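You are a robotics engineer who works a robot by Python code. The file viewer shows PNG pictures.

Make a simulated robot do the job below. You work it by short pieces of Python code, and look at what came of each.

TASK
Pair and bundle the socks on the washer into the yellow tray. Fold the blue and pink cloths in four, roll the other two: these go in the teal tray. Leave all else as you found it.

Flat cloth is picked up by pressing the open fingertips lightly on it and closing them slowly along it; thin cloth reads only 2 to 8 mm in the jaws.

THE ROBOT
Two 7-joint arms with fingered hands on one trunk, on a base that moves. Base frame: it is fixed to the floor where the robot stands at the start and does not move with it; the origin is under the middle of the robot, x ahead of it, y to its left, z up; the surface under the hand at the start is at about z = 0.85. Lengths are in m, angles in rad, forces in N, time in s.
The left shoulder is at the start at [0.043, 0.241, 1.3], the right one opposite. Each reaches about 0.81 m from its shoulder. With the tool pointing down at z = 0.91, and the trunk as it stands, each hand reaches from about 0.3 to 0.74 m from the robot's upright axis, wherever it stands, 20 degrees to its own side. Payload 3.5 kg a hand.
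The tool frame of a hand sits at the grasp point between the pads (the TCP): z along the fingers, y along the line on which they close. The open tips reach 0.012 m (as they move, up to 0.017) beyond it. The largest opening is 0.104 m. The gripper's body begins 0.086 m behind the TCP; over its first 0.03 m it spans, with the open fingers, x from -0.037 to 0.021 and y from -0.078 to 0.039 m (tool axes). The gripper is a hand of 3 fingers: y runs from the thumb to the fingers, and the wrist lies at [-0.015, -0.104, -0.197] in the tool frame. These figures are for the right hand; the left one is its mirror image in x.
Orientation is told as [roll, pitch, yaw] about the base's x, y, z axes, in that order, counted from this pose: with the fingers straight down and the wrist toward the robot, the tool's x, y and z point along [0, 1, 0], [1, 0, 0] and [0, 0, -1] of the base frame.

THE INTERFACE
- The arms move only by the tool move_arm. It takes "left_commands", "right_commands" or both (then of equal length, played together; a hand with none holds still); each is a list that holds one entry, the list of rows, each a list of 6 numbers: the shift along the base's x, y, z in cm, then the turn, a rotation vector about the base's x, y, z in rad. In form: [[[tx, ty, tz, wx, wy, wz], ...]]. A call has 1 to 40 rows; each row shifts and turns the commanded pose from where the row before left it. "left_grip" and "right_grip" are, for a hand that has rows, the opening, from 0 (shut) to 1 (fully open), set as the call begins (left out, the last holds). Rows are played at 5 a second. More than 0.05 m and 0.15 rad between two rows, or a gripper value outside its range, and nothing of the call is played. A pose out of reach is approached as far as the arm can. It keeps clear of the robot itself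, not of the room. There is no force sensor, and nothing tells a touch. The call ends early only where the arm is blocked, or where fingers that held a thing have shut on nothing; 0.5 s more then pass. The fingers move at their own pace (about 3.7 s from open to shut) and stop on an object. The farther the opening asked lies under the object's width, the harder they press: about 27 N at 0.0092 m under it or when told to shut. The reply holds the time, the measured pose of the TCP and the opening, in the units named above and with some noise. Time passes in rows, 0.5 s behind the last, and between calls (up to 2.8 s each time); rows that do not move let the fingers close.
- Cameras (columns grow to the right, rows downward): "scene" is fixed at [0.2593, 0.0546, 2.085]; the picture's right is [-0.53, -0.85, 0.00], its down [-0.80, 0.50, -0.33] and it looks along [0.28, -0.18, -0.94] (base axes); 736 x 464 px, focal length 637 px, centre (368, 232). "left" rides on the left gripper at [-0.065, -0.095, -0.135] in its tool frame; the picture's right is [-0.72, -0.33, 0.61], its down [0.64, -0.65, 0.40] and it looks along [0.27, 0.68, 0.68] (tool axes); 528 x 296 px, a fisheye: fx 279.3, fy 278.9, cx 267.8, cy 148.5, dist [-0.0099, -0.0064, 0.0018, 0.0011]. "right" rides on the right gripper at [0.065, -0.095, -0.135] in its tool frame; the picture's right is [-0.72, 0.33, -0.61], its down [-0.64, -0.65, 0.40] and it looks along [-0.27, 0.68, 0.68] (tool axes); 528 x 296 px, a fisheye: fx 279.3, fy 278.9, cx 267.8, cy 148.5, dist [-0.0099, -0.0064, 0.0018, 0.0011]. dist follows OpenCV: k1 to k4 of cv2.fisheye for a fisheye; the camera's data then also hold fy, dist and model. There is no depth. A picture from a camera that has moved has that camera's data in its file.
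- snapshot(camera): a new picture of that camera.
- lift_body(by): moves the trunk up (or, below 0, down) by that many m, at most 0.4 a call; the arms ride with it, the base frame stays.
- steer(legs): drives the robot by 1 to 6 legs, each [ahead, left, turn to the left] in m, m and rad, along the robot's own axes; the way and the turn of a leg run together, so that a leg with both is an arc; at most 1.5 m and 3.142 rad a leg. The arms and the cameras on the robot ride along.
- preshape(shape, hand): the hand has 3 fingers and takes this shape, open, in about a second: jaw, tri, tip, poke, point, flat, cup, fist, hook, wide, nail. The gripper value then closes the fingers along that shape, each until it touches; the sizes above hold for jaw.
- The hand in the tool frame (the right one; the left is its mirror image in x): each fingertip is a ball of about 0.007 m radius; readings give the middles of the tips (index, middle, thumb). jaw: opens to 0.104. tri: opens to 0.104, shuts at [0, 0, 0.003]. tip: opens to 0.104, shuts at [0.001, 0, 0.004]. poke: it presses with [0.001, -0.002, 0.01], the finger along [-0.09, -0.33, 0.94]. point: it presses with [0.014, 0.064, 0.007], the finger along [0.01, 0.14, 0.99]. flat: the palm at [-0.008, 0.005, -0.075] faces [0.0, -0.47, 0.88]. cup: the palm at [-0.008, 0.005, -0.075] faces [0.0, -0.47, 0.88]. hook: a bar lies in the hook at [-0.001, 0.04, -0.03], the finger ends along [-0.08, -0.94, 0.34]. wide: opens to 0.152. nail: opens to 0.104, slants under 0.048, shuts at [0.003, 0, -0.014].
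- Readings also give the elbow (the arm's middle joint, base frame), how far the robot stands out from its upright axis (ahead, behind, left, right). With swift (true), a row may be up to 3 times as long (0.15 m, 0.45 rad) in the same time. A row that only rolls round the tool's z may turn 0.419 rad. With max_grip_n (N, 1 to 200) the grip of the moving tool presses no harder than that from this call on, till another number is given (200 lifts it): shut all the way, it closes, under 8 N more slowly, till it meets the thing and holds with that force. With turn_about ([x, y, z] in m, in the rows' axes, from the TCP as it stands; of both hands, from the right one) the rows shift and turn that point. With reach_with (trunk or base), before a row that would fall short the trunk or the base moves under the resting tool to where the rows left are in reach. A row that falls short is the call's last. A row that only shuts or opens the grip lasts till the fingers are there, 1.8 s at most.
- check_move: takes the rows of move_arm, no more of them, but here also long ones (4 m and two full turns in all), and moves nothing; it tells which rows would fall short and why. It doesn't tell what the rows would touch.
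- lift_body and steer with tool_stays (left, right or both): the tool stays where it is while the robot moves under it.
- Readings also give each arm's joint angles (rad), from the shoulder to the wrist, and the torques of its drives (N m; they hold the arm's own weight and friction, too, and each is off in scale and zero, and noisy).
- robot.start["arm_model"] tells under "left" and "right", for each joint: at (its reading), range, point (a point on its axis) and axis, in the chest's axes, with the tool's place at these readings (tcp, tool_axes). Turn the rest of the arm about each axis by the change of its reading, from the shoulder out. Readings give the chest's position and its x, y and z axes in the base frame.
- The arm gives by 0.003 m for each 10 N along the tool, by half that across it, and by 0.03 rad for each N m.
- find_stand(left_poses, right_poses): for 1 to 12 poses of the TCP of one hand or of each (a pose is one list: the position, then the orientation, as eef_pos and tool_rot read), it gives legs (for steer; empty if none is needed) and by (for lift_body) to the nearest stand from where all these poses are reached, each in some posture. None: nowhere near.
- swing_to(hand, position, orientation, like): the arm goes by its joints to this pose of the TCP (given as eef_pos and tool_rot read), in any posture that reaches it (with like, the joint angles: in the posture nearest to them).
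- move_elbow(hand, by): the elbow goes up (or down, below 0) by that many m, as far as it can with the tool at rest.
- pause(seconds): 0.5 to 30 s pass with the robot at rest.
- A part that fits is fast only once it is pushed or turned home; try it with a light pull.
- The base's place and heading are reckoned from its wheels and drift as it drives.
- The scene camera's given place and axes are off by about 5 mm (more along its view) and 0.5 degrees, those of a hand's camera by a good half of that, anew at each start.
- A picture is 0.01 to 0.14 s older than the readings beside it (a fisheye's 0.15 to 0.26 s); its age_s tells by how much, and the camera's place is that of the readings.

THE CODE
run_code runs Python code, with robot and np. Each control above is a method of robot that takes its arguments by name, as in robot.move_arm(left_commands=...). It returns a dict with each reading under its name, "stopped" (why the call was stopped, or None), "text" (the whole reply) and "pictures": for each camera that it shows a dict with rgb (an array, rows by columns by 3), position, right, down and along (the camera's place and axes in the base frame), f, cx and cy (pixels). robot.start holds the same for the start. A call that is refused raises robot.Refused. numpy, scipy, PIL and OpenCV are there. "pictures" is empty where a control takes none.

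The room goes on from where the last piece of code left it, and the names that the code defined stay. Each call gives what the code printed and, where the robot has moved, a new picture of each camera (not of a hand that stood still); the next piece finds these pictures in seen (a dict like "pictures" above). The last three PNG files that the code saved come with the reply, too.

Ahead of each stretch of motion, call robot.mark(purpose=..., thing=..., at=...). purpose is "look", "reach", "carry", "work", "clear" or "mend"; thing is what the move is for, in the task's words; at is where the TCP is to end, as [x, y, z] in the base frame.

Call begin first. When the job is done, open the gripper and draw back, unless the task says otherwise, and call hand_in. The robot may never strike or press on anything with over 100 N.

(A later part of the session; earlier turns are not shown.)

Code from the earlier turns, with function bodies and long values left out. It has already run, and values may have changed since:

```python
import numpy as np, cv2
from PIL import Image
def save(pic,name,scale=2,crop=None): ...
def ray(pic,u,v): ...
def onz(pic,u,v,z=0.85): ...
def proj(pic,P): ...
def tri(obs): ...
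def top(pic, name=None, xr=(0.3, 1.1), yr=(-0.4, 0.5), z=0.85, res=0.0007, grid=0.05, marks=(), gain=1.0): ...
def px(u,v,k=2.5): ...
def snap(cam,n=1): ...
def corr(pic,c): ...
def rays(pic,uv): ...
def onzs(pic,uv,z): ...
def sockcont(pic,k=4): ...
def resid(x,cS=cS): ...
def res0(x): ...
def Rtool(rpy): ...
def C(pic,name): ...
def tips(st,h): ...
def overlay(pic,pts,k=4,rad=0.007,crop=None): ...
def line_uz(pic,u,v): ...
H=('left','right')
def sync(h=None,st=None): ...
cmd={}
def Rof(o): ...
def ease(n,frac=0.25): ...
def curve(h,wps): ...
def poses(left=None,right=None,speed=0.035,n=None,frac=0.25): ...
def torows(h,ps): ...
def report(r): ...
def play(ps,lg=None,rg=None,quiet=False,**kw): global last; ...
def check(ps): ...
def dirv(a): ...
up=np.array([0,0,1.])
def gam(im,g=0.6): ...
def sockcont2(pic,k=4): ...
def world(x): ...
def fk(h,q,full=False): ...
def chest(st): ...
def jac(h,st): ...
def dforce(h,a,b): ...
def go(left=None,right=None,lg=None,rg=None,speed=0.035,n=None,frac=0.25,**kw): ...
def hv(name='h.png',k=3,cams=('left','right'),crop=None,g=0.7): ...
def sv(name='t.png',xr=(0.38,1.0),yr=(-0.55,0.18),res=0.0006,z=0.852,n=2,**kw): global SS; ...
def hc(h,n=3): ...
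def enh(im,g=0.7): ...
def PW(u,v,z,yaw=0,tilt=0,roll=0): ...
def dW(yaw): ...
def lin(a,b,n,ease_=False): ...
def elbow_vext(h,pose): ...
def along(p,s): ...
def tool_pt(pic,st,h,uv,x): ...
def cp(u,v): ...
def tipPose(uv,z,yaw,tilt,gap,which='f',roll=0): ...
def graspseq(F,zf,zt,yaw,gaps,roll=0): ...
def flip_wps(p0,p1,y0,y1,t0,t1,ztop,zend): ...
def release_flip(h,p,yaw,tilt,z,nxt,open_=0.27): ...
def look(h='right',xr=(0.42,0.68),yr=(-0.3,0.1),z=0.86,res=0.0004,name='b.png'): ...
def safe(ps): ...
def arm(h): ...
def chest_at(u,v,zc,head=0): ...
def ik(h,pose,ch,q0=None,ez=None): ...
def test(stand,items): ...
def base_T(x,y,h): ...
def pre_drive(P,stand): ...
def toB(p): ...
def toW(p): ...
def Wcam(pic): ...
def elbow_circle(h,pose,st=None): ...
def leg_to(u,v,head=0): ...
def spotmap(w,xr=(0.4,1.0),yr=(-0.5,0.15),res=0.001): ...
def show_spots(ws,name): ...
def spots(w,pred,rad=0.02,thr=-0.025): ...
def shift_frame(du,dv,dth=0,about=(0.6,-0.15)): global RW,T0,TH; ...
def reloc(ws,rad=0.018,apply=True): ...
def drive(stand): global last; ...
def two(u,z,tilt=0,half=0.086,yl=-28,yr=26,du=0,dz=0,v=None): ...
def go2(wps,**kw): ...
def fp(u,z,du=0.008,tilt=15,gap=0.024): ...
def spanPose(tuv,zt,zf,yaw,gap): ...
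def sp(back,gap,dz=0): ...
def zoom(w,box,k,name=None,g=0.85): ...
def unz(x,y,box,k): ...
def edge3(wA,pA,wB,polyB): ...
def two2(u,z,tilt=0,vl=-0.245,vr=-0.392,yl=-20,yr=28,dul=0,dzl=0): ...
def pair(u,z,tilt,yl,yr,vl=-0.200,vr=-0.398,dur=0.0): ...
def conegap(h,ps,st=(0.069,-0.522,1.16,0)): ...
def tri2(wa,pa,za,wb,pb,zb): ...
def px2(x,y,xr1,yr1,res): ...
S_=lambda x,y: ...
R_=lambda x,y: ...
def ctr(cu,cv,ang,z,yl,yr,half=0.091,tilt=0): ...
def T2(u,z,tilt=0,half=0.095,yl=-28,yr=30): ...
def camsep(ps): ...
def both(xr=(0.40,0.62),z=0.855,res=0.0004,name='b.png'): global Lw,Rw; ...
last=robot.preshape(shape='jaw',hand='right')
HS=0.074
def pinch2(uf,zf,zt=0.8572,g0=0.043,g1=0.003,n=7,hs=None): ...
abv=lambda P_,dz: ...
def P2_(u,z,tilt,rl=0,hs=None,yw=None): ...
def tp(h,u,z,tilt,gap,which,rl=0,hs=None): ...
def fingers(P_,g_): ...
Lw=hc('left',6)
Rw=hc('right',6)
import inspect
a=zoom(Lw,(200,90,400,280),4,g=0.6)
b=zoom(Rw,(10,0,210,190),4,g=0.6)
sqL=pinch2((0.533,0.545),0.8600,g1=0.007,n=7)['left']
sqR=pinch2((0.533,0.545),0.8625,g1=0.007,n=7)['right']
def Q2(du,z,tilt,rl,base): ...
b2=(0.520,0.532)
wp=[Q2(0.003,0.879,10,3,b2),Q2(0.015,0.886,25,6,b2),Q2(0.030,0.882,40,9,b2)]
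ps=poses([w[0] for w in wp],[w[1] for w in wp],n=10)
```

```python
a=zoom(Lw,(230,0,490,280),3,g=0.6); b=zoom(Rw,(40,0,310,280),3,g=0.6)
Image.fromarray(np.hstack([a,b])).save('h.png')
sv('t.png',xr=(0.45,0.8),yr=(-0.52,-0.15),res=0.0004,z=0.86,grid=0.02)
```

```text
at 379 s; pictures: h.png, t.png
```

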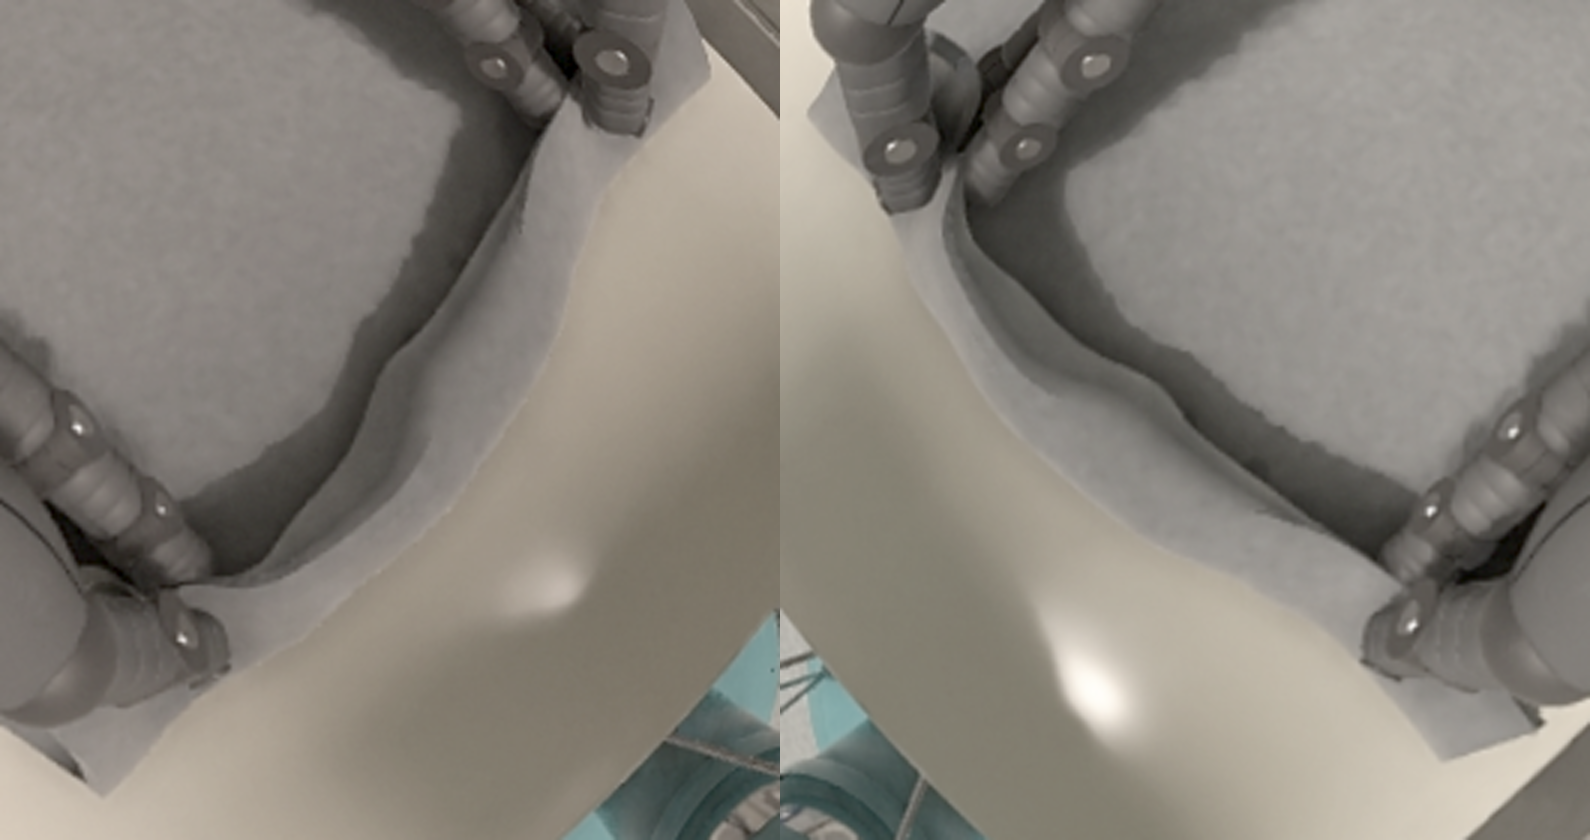

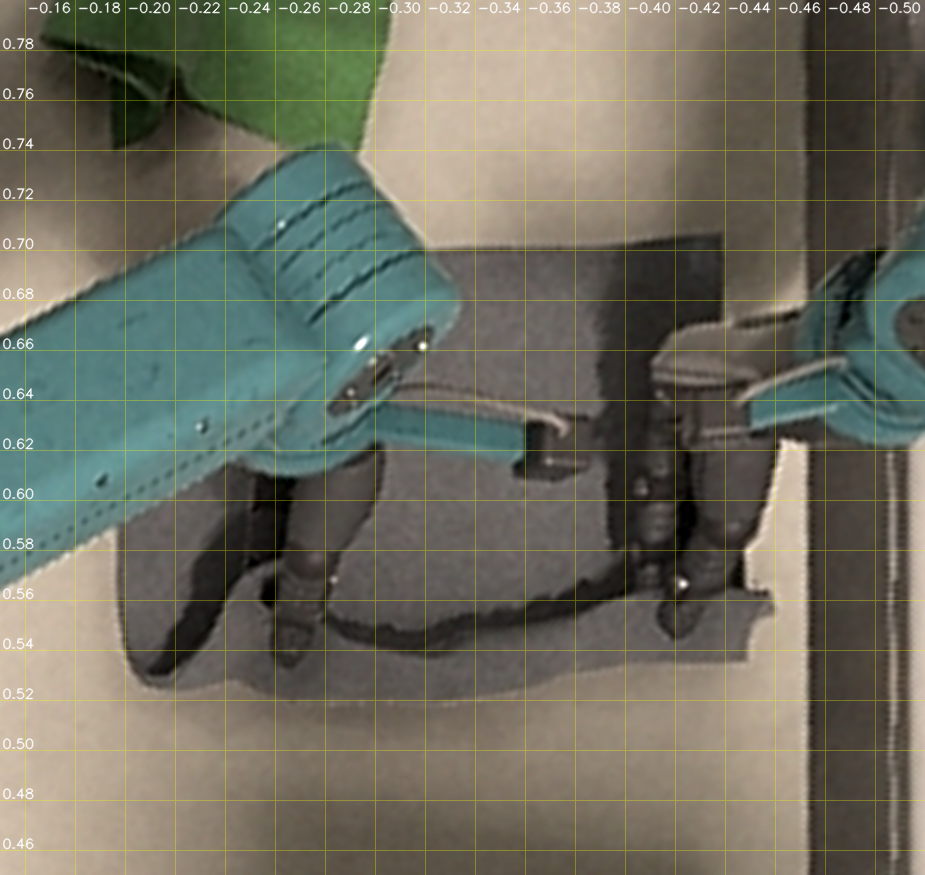

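```python
bl=(230,0,490,280); br=(40,0,310,280)
UL=lambda x,y: unz(x,y,bl,3); UR=lambda x,y: unz(x-780,y,br,3)
edgeR=[UR(*p) for p in [(965,200),(975,245),(1010,280),(1060,330),(1110,362),(1150,378),(1175,398),(1190,420),(1250,468),(1320,522),(1400,580)]]
for p in [(265,560),(300,505),(345,455),(368,410),(385,365),(420,325),(470,260),(520,180)]:
    print('edge',p,edge3(Lw,UL(*p),Rw,edgeR))
foldR=[UR(*p) for p in [(945,230),(965,290),(1010,360),(1060,398),(1120,400),(1170,440),(1250,505),(1310,525)]]
for p in [(265,580),(340,540),(410,480),(430,430),(428,370),(470,300),(520,225)]:
    print('fold',p,edge3(Lw,UL(*p),Rw,foldR))
rearR=[UR(*p) for p in [(890,215),(930,300),(1000,420),(1070,490),(1160,548),(1240,585),(1330,640),(1380,680)]]
for p in [(240,675),(330,615),(450,510),(530,400),(570,300),(600,200)]:
    print('rear',p,edge3(Lw,UL(*p),Rw,rearR))
print(tri([(Lw,*UL(100,795)),(Rw,*UR(808,112))]), tri([(Lw,*UL(710,70)),(Rw,*UR(1445,760))]))
```

```text
edge (265, 560) (array([ 0.4958, -0.2406,  0.5663]), np.float64(0.01))
edge (300, 505) (array([ 0.5163, -0.2835,  0.6751]), np.float64(0.04))
edge (345, 455) (array([ 0.5333, -0.3095,  0.8191]), np.float64(0.03))
edge (368, 410) (array([ 0.539 , -0.3214,  0.8368]), np.float64(0.03))
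edge (385, 365) (array([ 0.5527, -0.3154,  0.9613]), np.float64(0.37))
edge (420, 325) (array([ 0.5318, -0.3826,  0.6644]), np.float64(0.0))
edge (470, 260) (array([ 0.5473, -0.3613,  0.863 ]), np.float64(0.02))
edge (520, 180) (array([ 0.551 , -0.3844,  0.8652]), np.float64(0.03))
fold (265, 580) (array([ 0.535 , -0.2787,  0.8881]), np.float64(0.84))
fold (340, 540) (array([ 0.5309, -0.2951,  0.8933]), np.float64(0.08))
fold (410, 480) (array([ 0.5271, -0.3133,  0.8828]), np.float64(0.02))
fold (430, 430) (array([ 0.5298, -0.3245,  0.8744]), np.float64(0.06))
fold (428, 370) (array([ 0.5289, -0.3486,  0.787 ]), np.float64(0.02))
fold (470, 300) (array([ 0.5341, -0.3748,  0.7881]), np.float64(0.02))
fold (520, 225) (array([ 0.5448, -0.373 ,  0.8723]), np.float64(0.02))
rear (240, 675) (array([ 0.5174, -0.2529,  0.8554]), np.float64(0.03))
rear (330, 615) (array([ 0.5125, -0.2787,  0.8545]), np.float64(0.07))
rear (450, 510) (array([ 0.473 , -0.3275,  0.7096]), np.float64(0.05))
rear (530, 400) (array([ 0.5149, -0.3481,  0.8618]), np.float64(0.04))
rear (570, 300) (array([ 0.5226, -0.3741,  0.8583]), np.float64(0.01))
rear (600, 200) (array([ 0.5515, -0.3307,  0.9959]), np.float64(0.21))
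(array([ 0.5219, -0.2133,  0.8754]), [0.0007, 0.0007]) (array([ 0.5329, -0.4433,  0.875 ]), [0.0005, 0.0005])
at 379 s; pictures: none, as the robot has not moved
```

```python
s_=snap('scene',6)
a=zoom(s_,(305,175,425,290),8,g=0.55); 
Image.fromarray(a).save('t.png')
Lw=hc('left',5); Rw=hc('right',5)
a=zoom(Lw,(200,170,330,280),6,g=0.5); b=zoom(Rw,(30,0,160,110),6,g=0.5)
c=zoom(Rw,(200,160,330,270),6,g=0.5); d=zoom(Lw,(370,0,500,110),6,g=0.5)
Image.fromarray(np.vstack([np.hstack([a,b]),np.hstack([c,d])])).save('h.png')
```

```text
at 379 s; pictures: t.png, h.png
```

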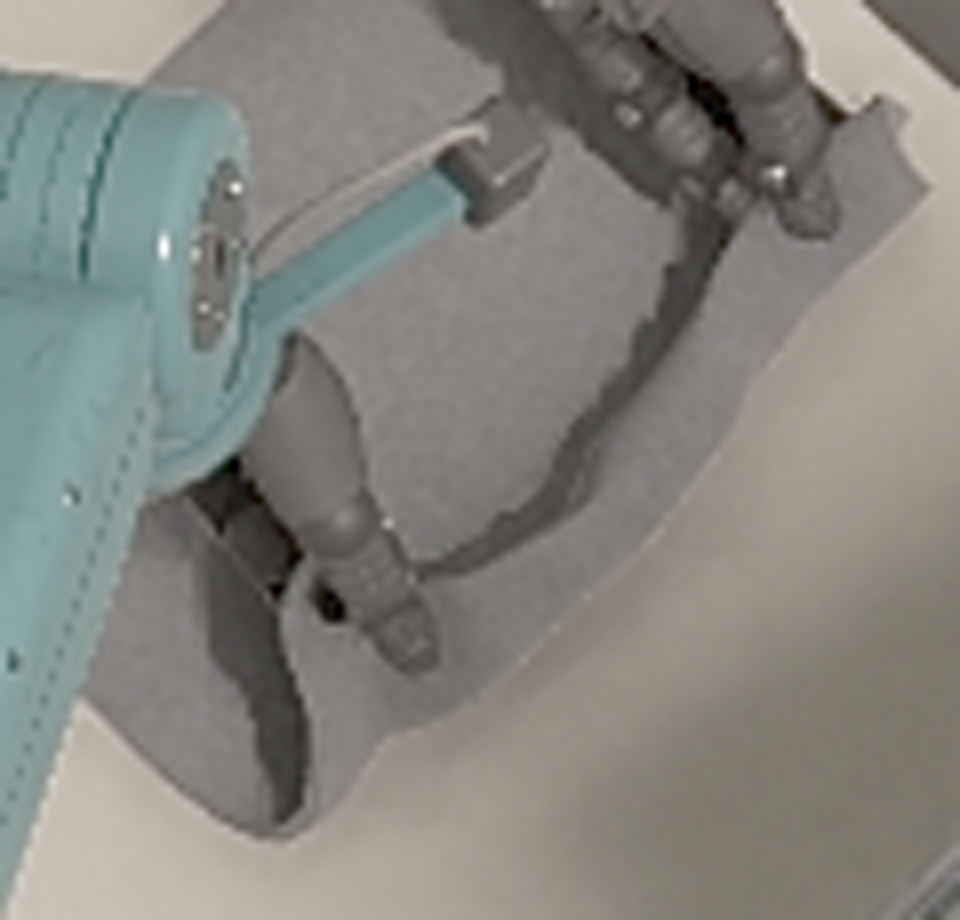

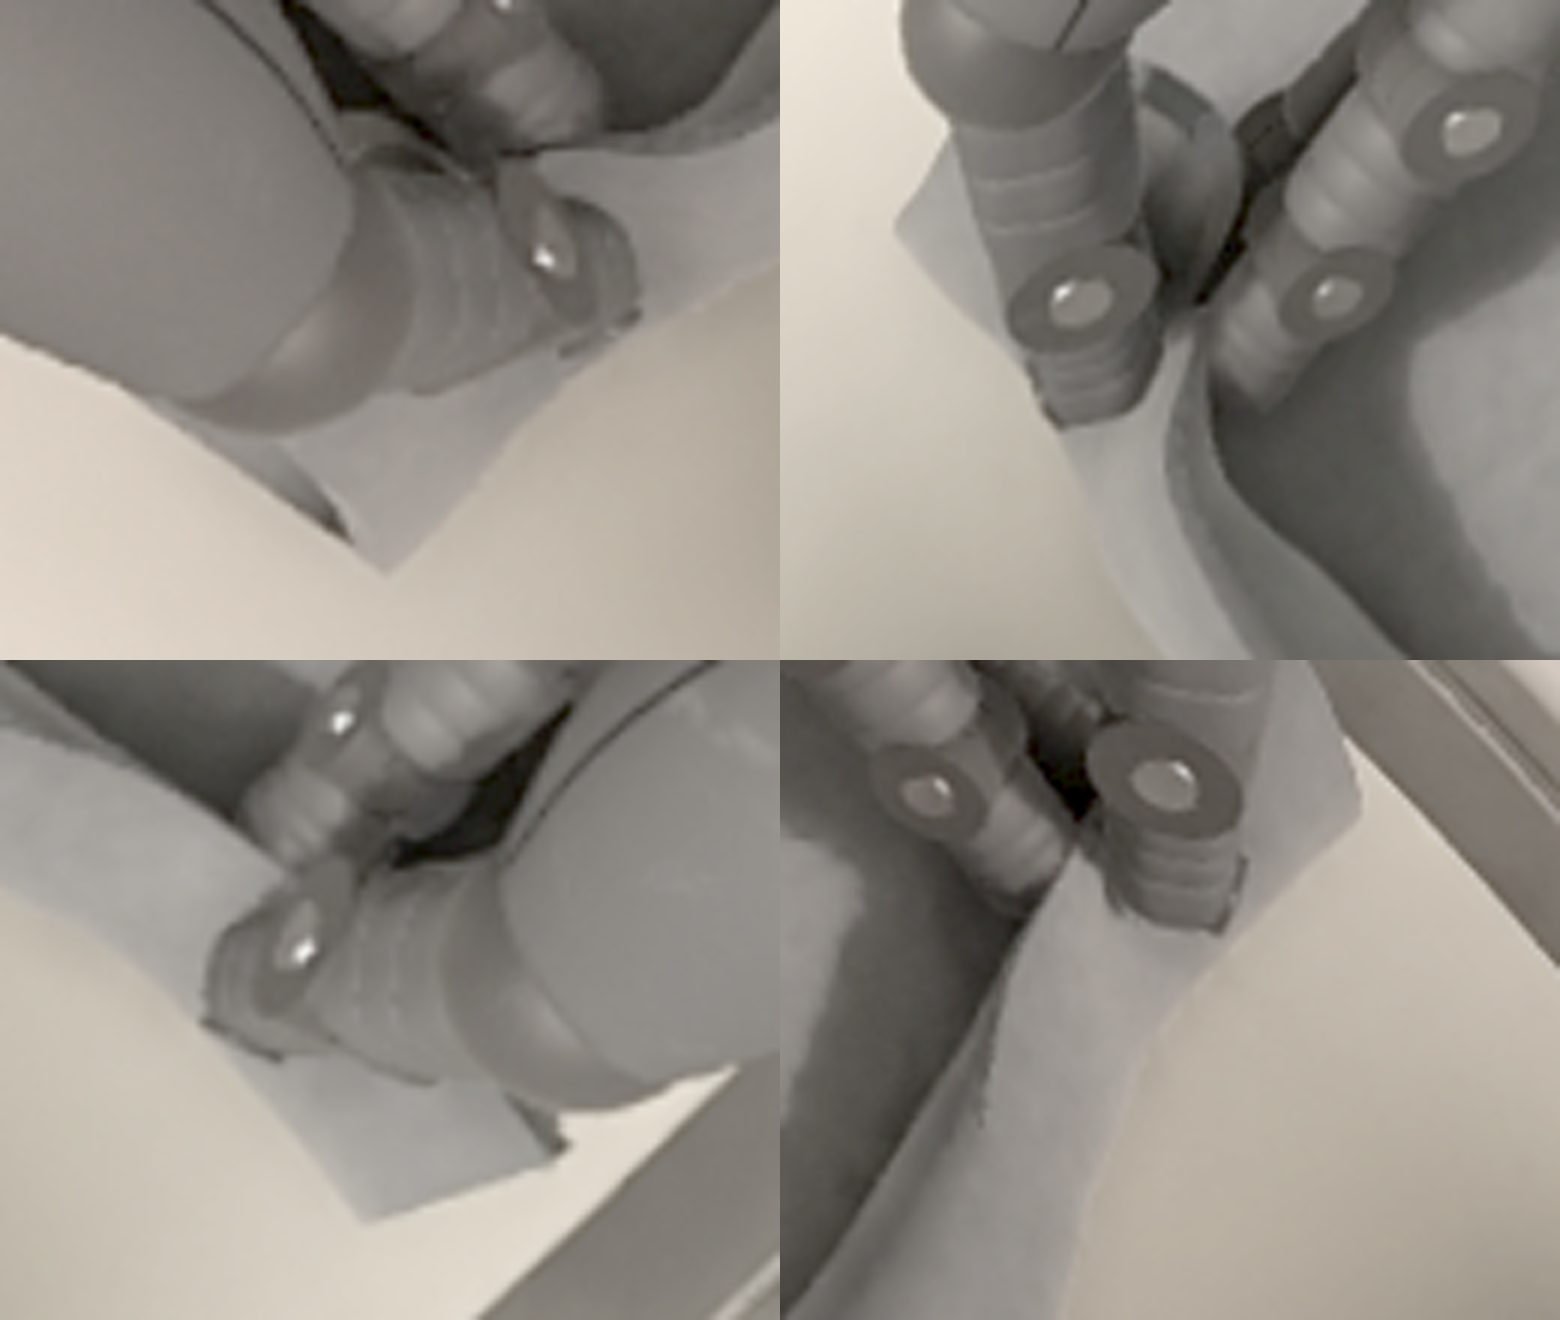

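```python
wp=[Q2(0.037,0.877,40,7,b2),Q2(0.042,0.8705,38,4,b2)]
ps=poses([w[0] for w in wp],[w[1] for w in wp],n=4); print(camsep(ps))
play(safe(ps))
for h in H: print(h,toW(tips(last,h)))
ut={h:toW(tips(last,h))[2][0] for h in H}; print(ut)
HS0=HS
steps=[(0.000,0.8755,34,0.004,4),(0.001,0.874,27,0.010,3),(0.002,0.873,20,0.016,2),(0.003,0.872,12,0.022,1),(0.003,0.871,4,0.027,0),(0.003,0.871,-3,0.030,0)]
ps={h:[tp(h,ut[h]+d,z,t,g,'t',r,hs=HS+0.002) for d,z,t,g,r in steps] for h in H}
for h in H: print([fingers(p,s[3]).round(3).tolist() for p,s in zip(ps[h],steps)])
print(camsep(ps))
play(safe(ps),lg=0.29,rg=0.29)
for h in H: print(h,toW(tips(last,h)))
both((0.46,0.64),z=0.865); hv('h.png',k=2)
```

```text
0.037061251731809006
t 380.0 stopped None
  l [ 0.6016 -0.1183  0.8704] W [ 0.5622 -0.2601] err mm [ 0.3 -0.1 -0.1] rot [0.005 0.002 0.001] gap 0.0 tipz [0.8659 0.8652 0.8758] tq [15.66, -0.04, 6.09, -1.25, 0.05, 0.03, 0.04]
  r [ 0.6465 -0.2596  0.8707] W [ 0.5739 -0.4079] err mm [-0.1  0.   0.2] rot [ 0.004 -0.004 -0.004] gap 0.0 tipz [0.8653 0.8638 0.8758] tq [14.27, -0.64, 5.78, 0.08, 0.12, -0.08, -0.07]
  rows 4 wall 6 s
left [[ 0.5613 -0.267   0.8659]
 [ 0.5635 -0.2489  0.8652]
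 [ 0.549  -0.2585  0.8758]]
right [[ 0.5724 -0.4012  0.8653]
 [ 0.5773 -0.4188  0.8638]
 [ 0.561  -0.4094  0.8758]]
{'left': np.float64(0.549017827975091), 'right': np.float64(0.5609518689038984)}
[[0.564, -0.261, 0.865], [0.571, -0.262, 0.863], [0.579, -0.264, 0.863], [0.586, -0.265, 0.865], [0.592, -0.267, 0.868], [0.595, -0.267, 0.873]]
[[0.576, -0.407, 0.865], [0.583, -0.406, 0.863], [0.591, -0.404, 0.863], [0.598, -0.403, 0.865], [0.604, -0.401, 0.868], [0.607, -0.401, 0.873]]
0.0422382681431275
t 381.7 stopped None
  l [ 0.613  -0.1187  0.8762] W [ 0.5733 -0.2631] err mm [ 0.1 -0.6  0.6] rot [-0.     0.001  0.002] gap 0.0314 tipz [0.8724 0.8743 0.8718] tq [12.71, -0.11, 6.37, -0.95, -0.51, 0.03, 0.0]
  r [ 0.6569 -0.2542  0.8761] W [ 0.5853 -0.405 ] err mm [-0.1  0.4  0.5] rot [ 0.003 -0.002 -0.   ] gap 0.0309 tipz [0.8731 0.8733 0.8718] tq [11.6, -0.26, 6.23, 0.26, -0.45, 0.04, -0.03]
  rows 6 wall 7 s
left [[ 0.5937 -0.2738  0.8724]
 [ 0.598  -0.2571  0.8743]
 [ 0.5516 -0.2588  0.8718]]
right [[ 0.606  -0.3944  0.8731]
 [ 0.6095 -0.4114  0.8733]
 [ 0.5615 -0.4103  0.8718]]
at 382 s; pictures: scene, right, left, b.png, h.png
```

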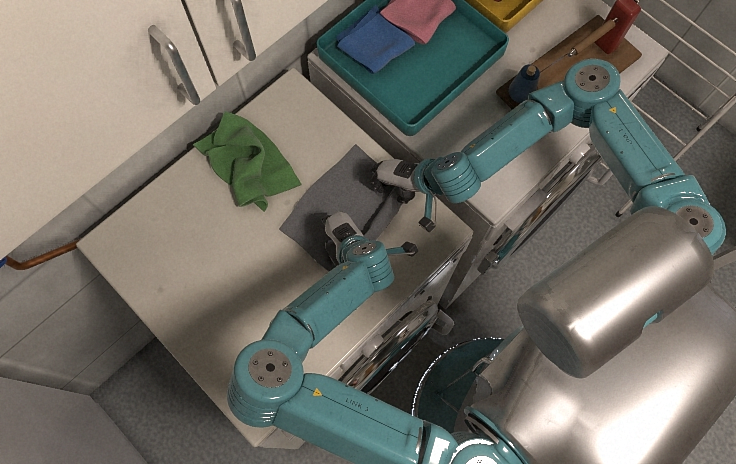

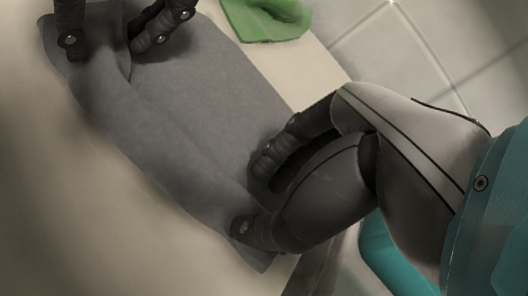

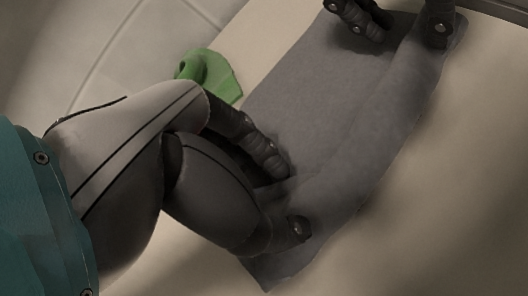

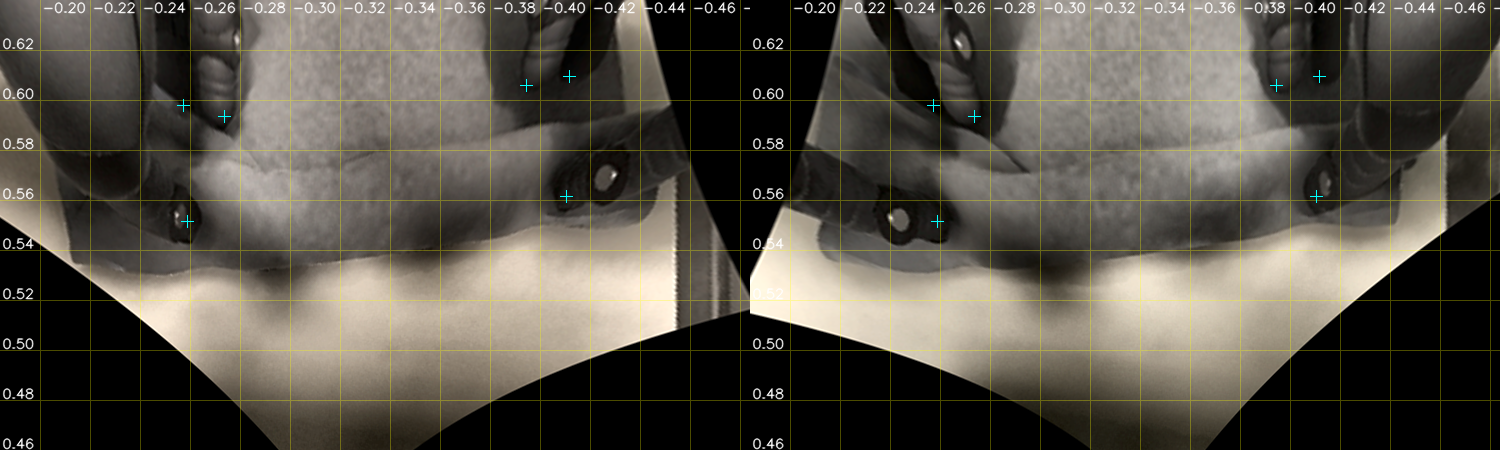

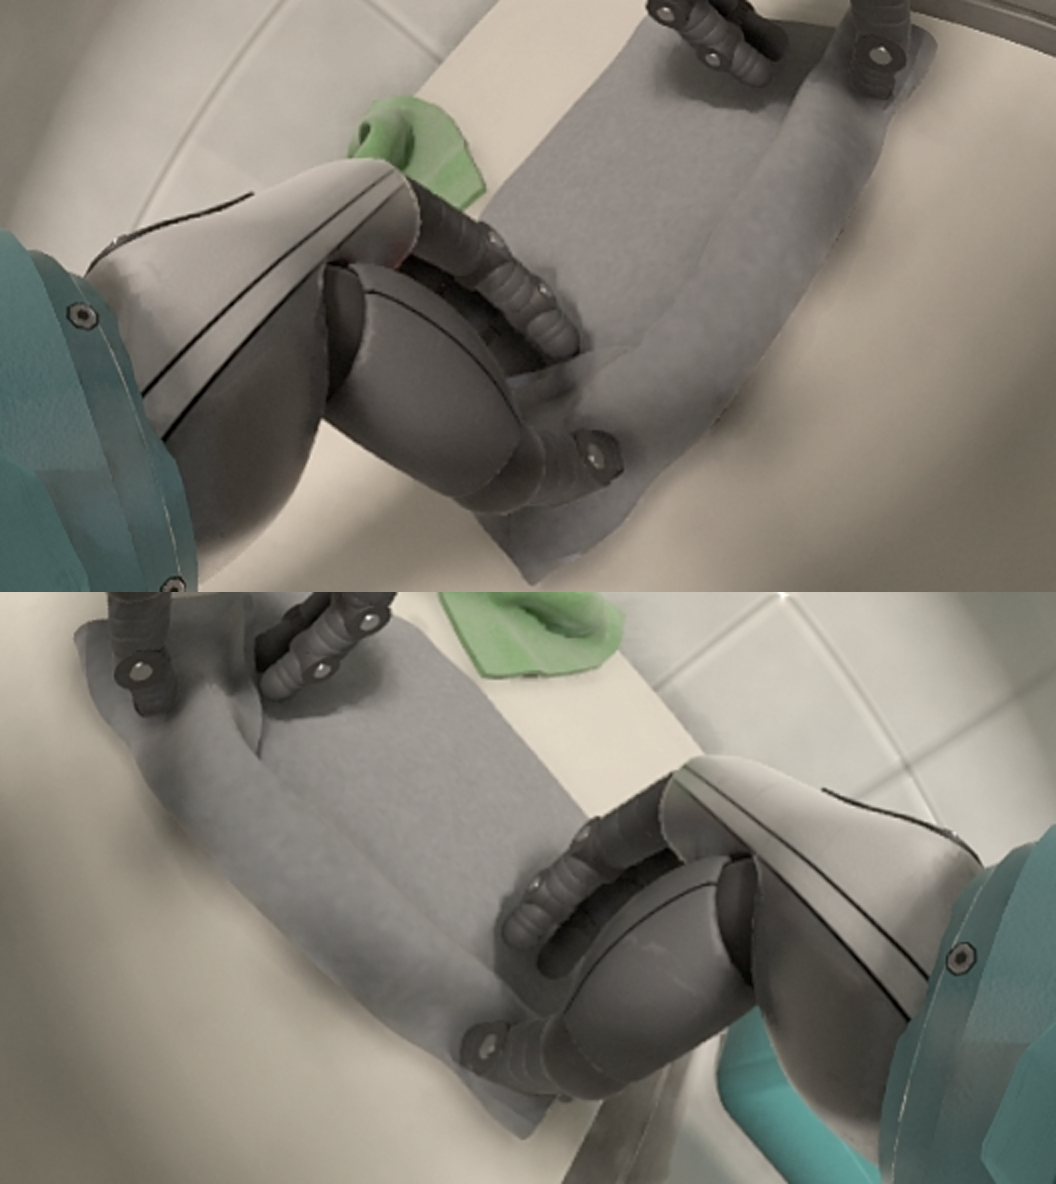

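```python
def sq2(uf,zf,g0=0.043,g1=0.009,n=7,hs=None):
    return {h:pinch2(uf,z,g0=g0,g1=g1,n=n,hs=hs)[h] for h,z in zip(H,zf)}
sq=sq2((0.573,0.585),(0.8635,0.866))
robot.mark(purpose='reach',thing='grey cloth',at=list(map(float,sq['right'][0][0])))
up={h:(cmd[h][0]+dW(0.002,0,0.016),cmd[h][1]) for h in H}
ps=poses(*[[up[h],abv(sq[h][0],0.030)] for h in H],n=5); print(camsep(ps))
play(safe(ps),lg=0.415,rg=0.415)
both((0.48,0.66),z=0.865); hv('h.png',k=2)
```

```text
Traceback (most recent call last):
  File "code160", line 5, in <module>
    up={h:(cmd[h][0]+dW(0.002,0,0.016),cmd[h][1]) for h in H}
                     ~~^^^^^^^^^^^^^^^
TypeError: dW() takes 1 positional argument but 3 were given
at 382 s; pictures: none, as the robot has not moved
```

```python
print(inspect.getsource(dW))
up={h:(cmd[h][0]+dW([0.002,0,0.016]),cmd[h][1]) for h in H}
ps=poses(*[[up[h],abv(sq[h][0],0.030)] for h in H],n=5); print(camsep(ps))
play(safe(ps),lg=0.415,rg=0.415)
both((0.48,0.66),z=0.865); hv('h.png',k=2)
```

```text
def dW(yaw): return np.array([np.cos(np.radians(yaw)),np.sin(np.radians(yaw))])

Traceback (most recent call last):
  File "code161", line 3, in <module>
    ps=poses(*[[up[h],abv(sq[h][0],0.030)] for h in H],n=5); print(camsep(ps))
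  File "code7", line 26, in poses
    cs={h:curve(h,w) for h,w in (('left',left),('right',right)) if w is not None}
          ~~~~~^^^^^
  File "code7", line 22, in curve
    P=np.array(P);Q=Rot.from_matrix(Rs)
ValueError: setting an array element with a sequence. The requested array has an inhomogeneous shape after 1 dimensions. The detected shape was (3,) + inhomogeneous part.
at 382 s; pictures: none, as the robot has not moved
```

```python
def off(P_,du=0,dv=0,dz=0): return (toB(toW(P_[0])+np.array([du,dv,dz])),P_[1])
up={h:off(cmd[h],0.002,0,0.016) for h in H}
ps=poses(*[[up[h],abv(sq[h][0],0.030)] for h in H],n=5); print(camsep(ps))
play(safe(ps),lg=0.415,rg=0.415)
both((0.48,0.66),z=0.865); hv('h.png',k=2)
```

```text
0.05920367879106725
t 383.1 stopped None
  l [ 0.5832 -0.1169  0.8944] W [ 0.5446 -0.2546] err mm [-0.1 -0.6  0.6] rot [-0.002  0.005  0.003] gap 0.0428 tipz [0.8937 0.8924 0.8884] tq [12.64, 0.01, 6.12, -0.47, -0.59, -0.16, 0.01]
  r [ 0.6316 -0.2694  0.8961] W [ 0.5572 -0.4141] err mm [ 0.3 -0.1  1. ] rot [0.001 0.002 0.   ] gap 0.0428 tipz [0.8955 0.8963 0.8889] tq [10.37, 0.82, 5.7, 0.98, -0.68, 0.0, 0.08]
  rows 5 wall 4 s
at 383 s; pictures: scene, right, left, b.png, h.png
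```

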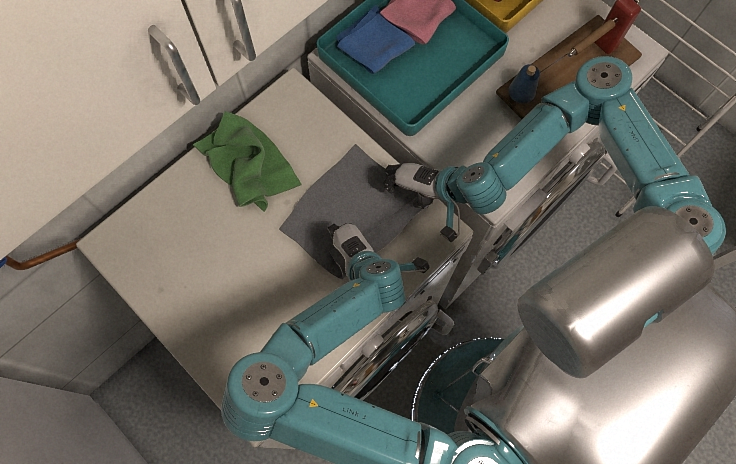

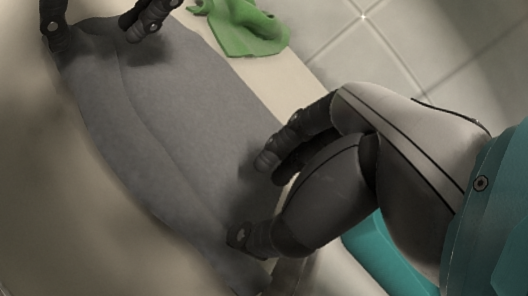

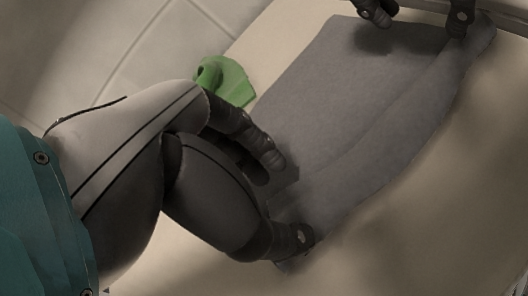

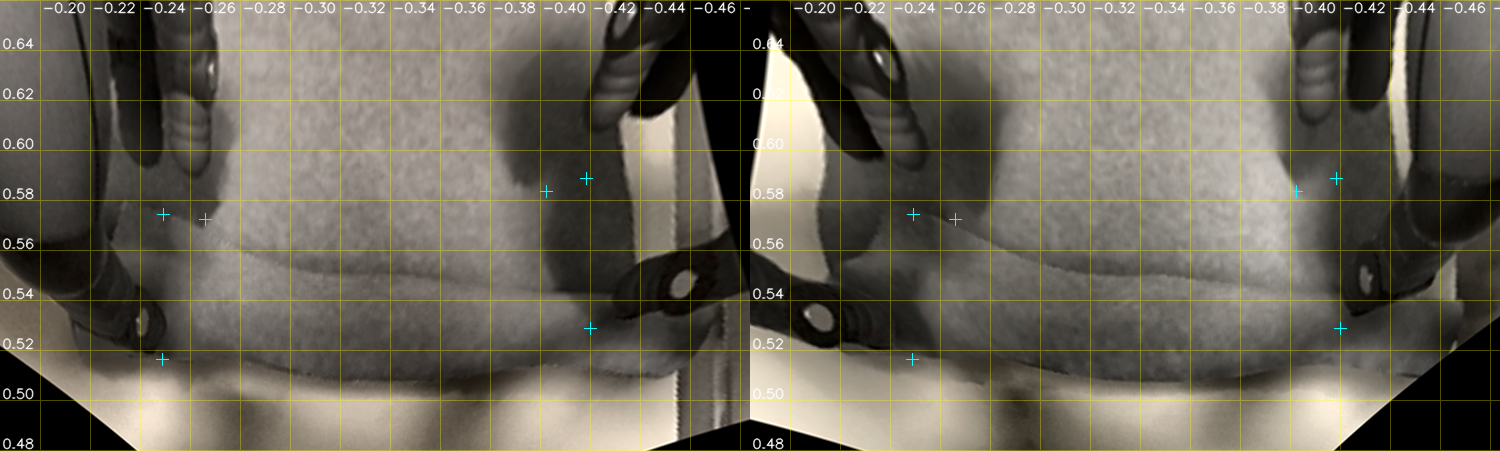

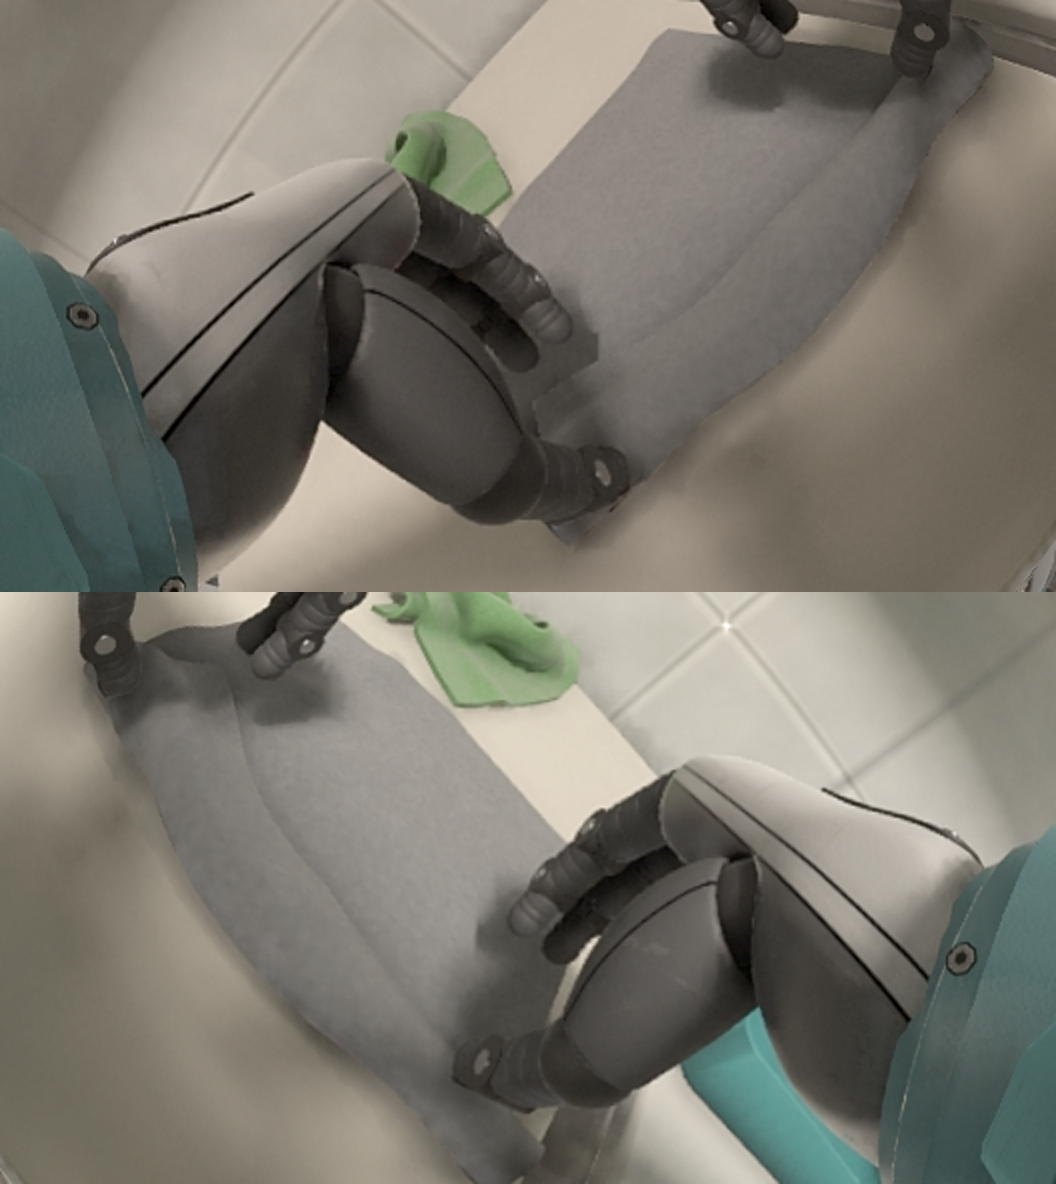

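```python
sq={'left':pinch2((0.561,0.544),0.8628,g0=0.048,g1=0.007,n=8)['left'],'right':pinch2((0.561,0.544),0.8628,g0=0.043,g1=0.007,n=7)['right']}
sq['right'].append(sq['right'][-1])
robot.mark(purpose='mend',thing='grey cloth',at=list(map(float,sq['right'][0][0])))
ps=poses(*[[abv(sq[h][0],0.022),sq[h][0]] for h in H],n=6); print(camsep(ps))
play(safe(ps),lg=0.46,rg=0.415)
for h in H: print(h,toW(tips(last,h)))
both((0.46,0.64),z=0.86); hv('h.png',k=2)
```

```text
0.07926495595387636
t 384.8 stopped None
  l [ 0.5691 -0.1197  0.8646] W [ 0.5303 -0.2541] err mm [-0.1 -0.7  1.1] rot [-0.     0.001  0.002] gap 0.0482 tipz [0.8635 0.8634 0.8589] tq [10.66, 0.05, 4.97, 0.04, -0.24, 0.17, 0.01]
  r [ 0.5911 -0.2787  0.865 ] W [ 0.5156 -0.414 ] err mm [-0.3 -0.1  1.5] rot [ 0.004 -0.001  0.002] gap 0.0431 tipz [0.8629 0.8636 0.8594] tq [8.93, -0.01, 4.48, 0.98, -0.07, 0.07, 0.01]
  rows 6 wall 4 s
left [[ 0.5588 -0.2666  0.8635]
 [ 0.563  -0.2501  0.8634]
 [ 0.4988 -0.248   0.8589]]
right [[ 0.5421 -0.4022  0.8629]
 [ 0.5472 -0.418   0.8636]
 [ 0.4879 -0.4194  0.8594]]
at 385 s; pictures: scene, right, left, b.png, h.png
```

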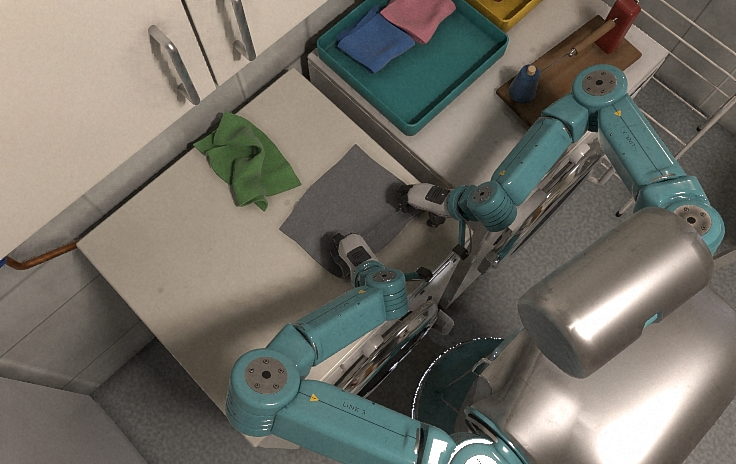

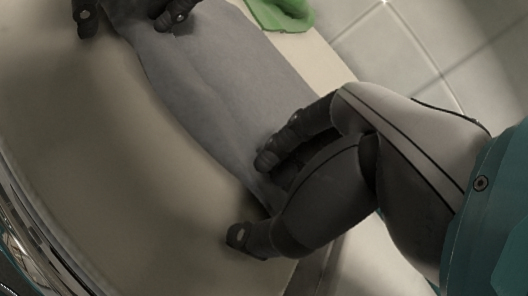

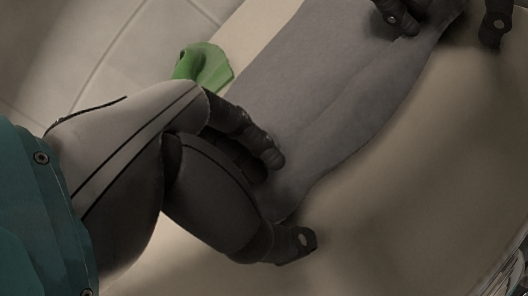

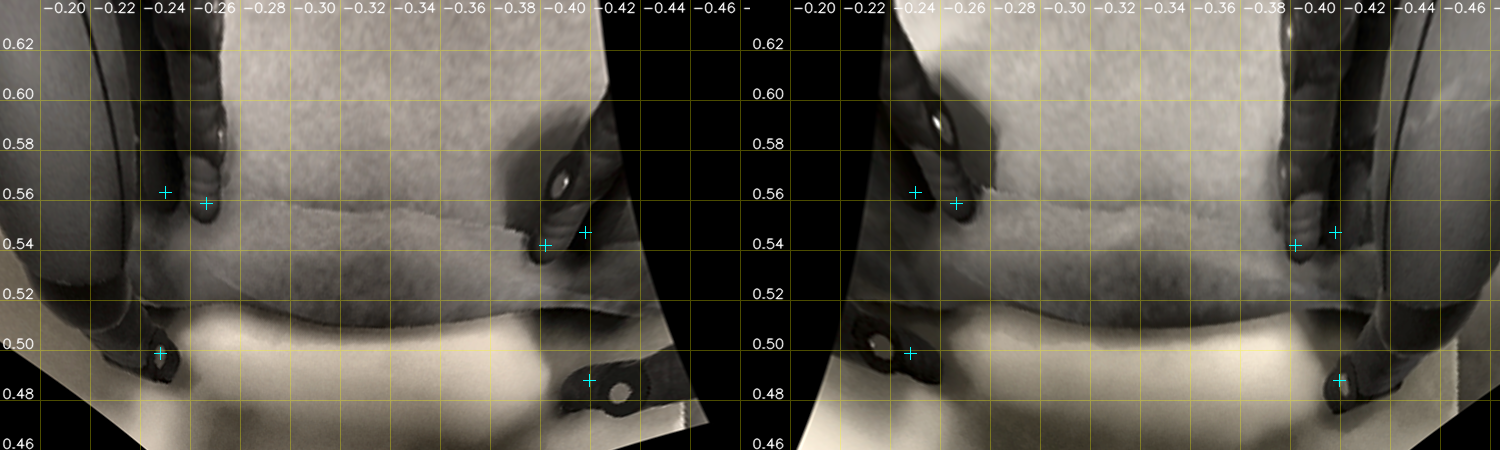

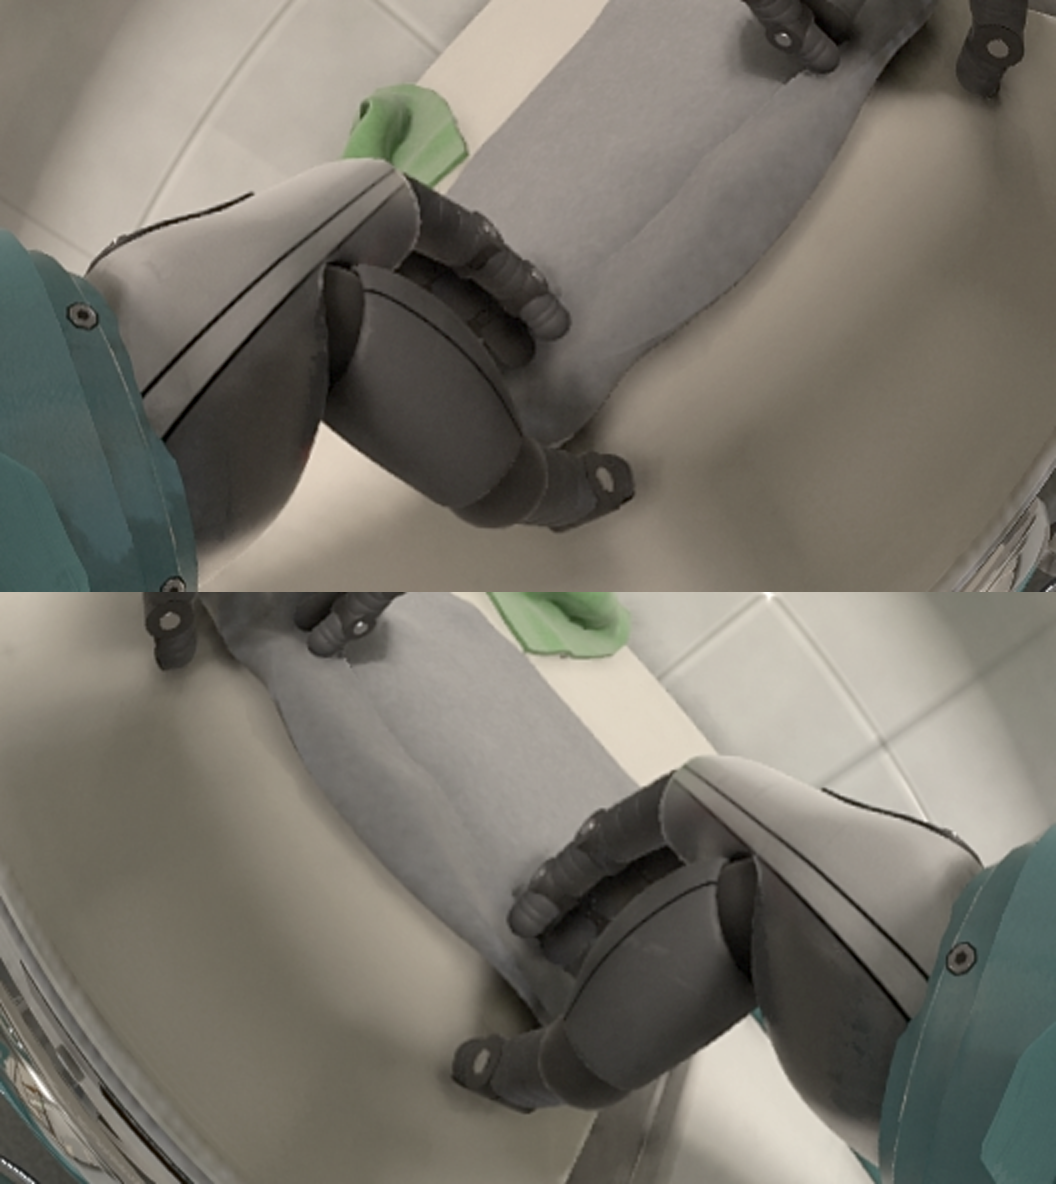

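```python
robot.mark(purpose='work',thing='grey cloth',at=list(map(float,sq['right'][-1][0])))
ps={h:sq[h]+[sq[h][-1]] for h in H}
play(safe(ps),lg=0,rg=0,max_grip_n=10)
for h in H: print(h,toW(tips(last,h)),last[h+'_fingertips'])
both((0.46,0.64),z=0.865); hv('h.png',k=2)
```

```text
t 389.0 stopped None
  l [ 0.5886 -0.1195  0.8664] W [ 0.5493 -0.2584] err mm [-0.7 -0.8  3. ] rot [ 0.002 -0.002  0.004] gap 0.0 tipz [0.8624 0.864  0.8589] tq [9.72, -0.23, 3.67, 0.37, -0.28, -0.26, 0.05]
  r [ 0.6061 -0.2714  0.8662] W [ 0.5319 -0.4103] err mm [-1.2 -0.3  2.8] rot [0.004 0.003 0.003] gap 0.0 tipz [0.8638 0.8636 0.8607] tq [8.44, 1.53, 3.73, 0.11, -0.13, -0.26, -0.04]
  rows 9 wall 26 s
left [[ 0.553  -0.2662  0.8624]
 [ 0.5585 -0.2488  0.864 ]
 [ 0.5393 -0.2574  0.8589]] [[-0.0069, 0.0039, 0.0052], [0.0112, 0.0062, 0.0042], [-0.0011, -0.0116, 0.0045]]
right [[ 0.537  -0.4027  0.8638]
 [ 0.5424 -0.4197  0.8636]
 [ 0.5224 -0.411   0.8607]] [[0.0063, 0.0057, 0.0041], [-0.0114, 0.0073, 0.0047], [0.0013, -0.0106, 0.0028]]
at 389 s; pictures: scene, right, left, b.png, h.png
```

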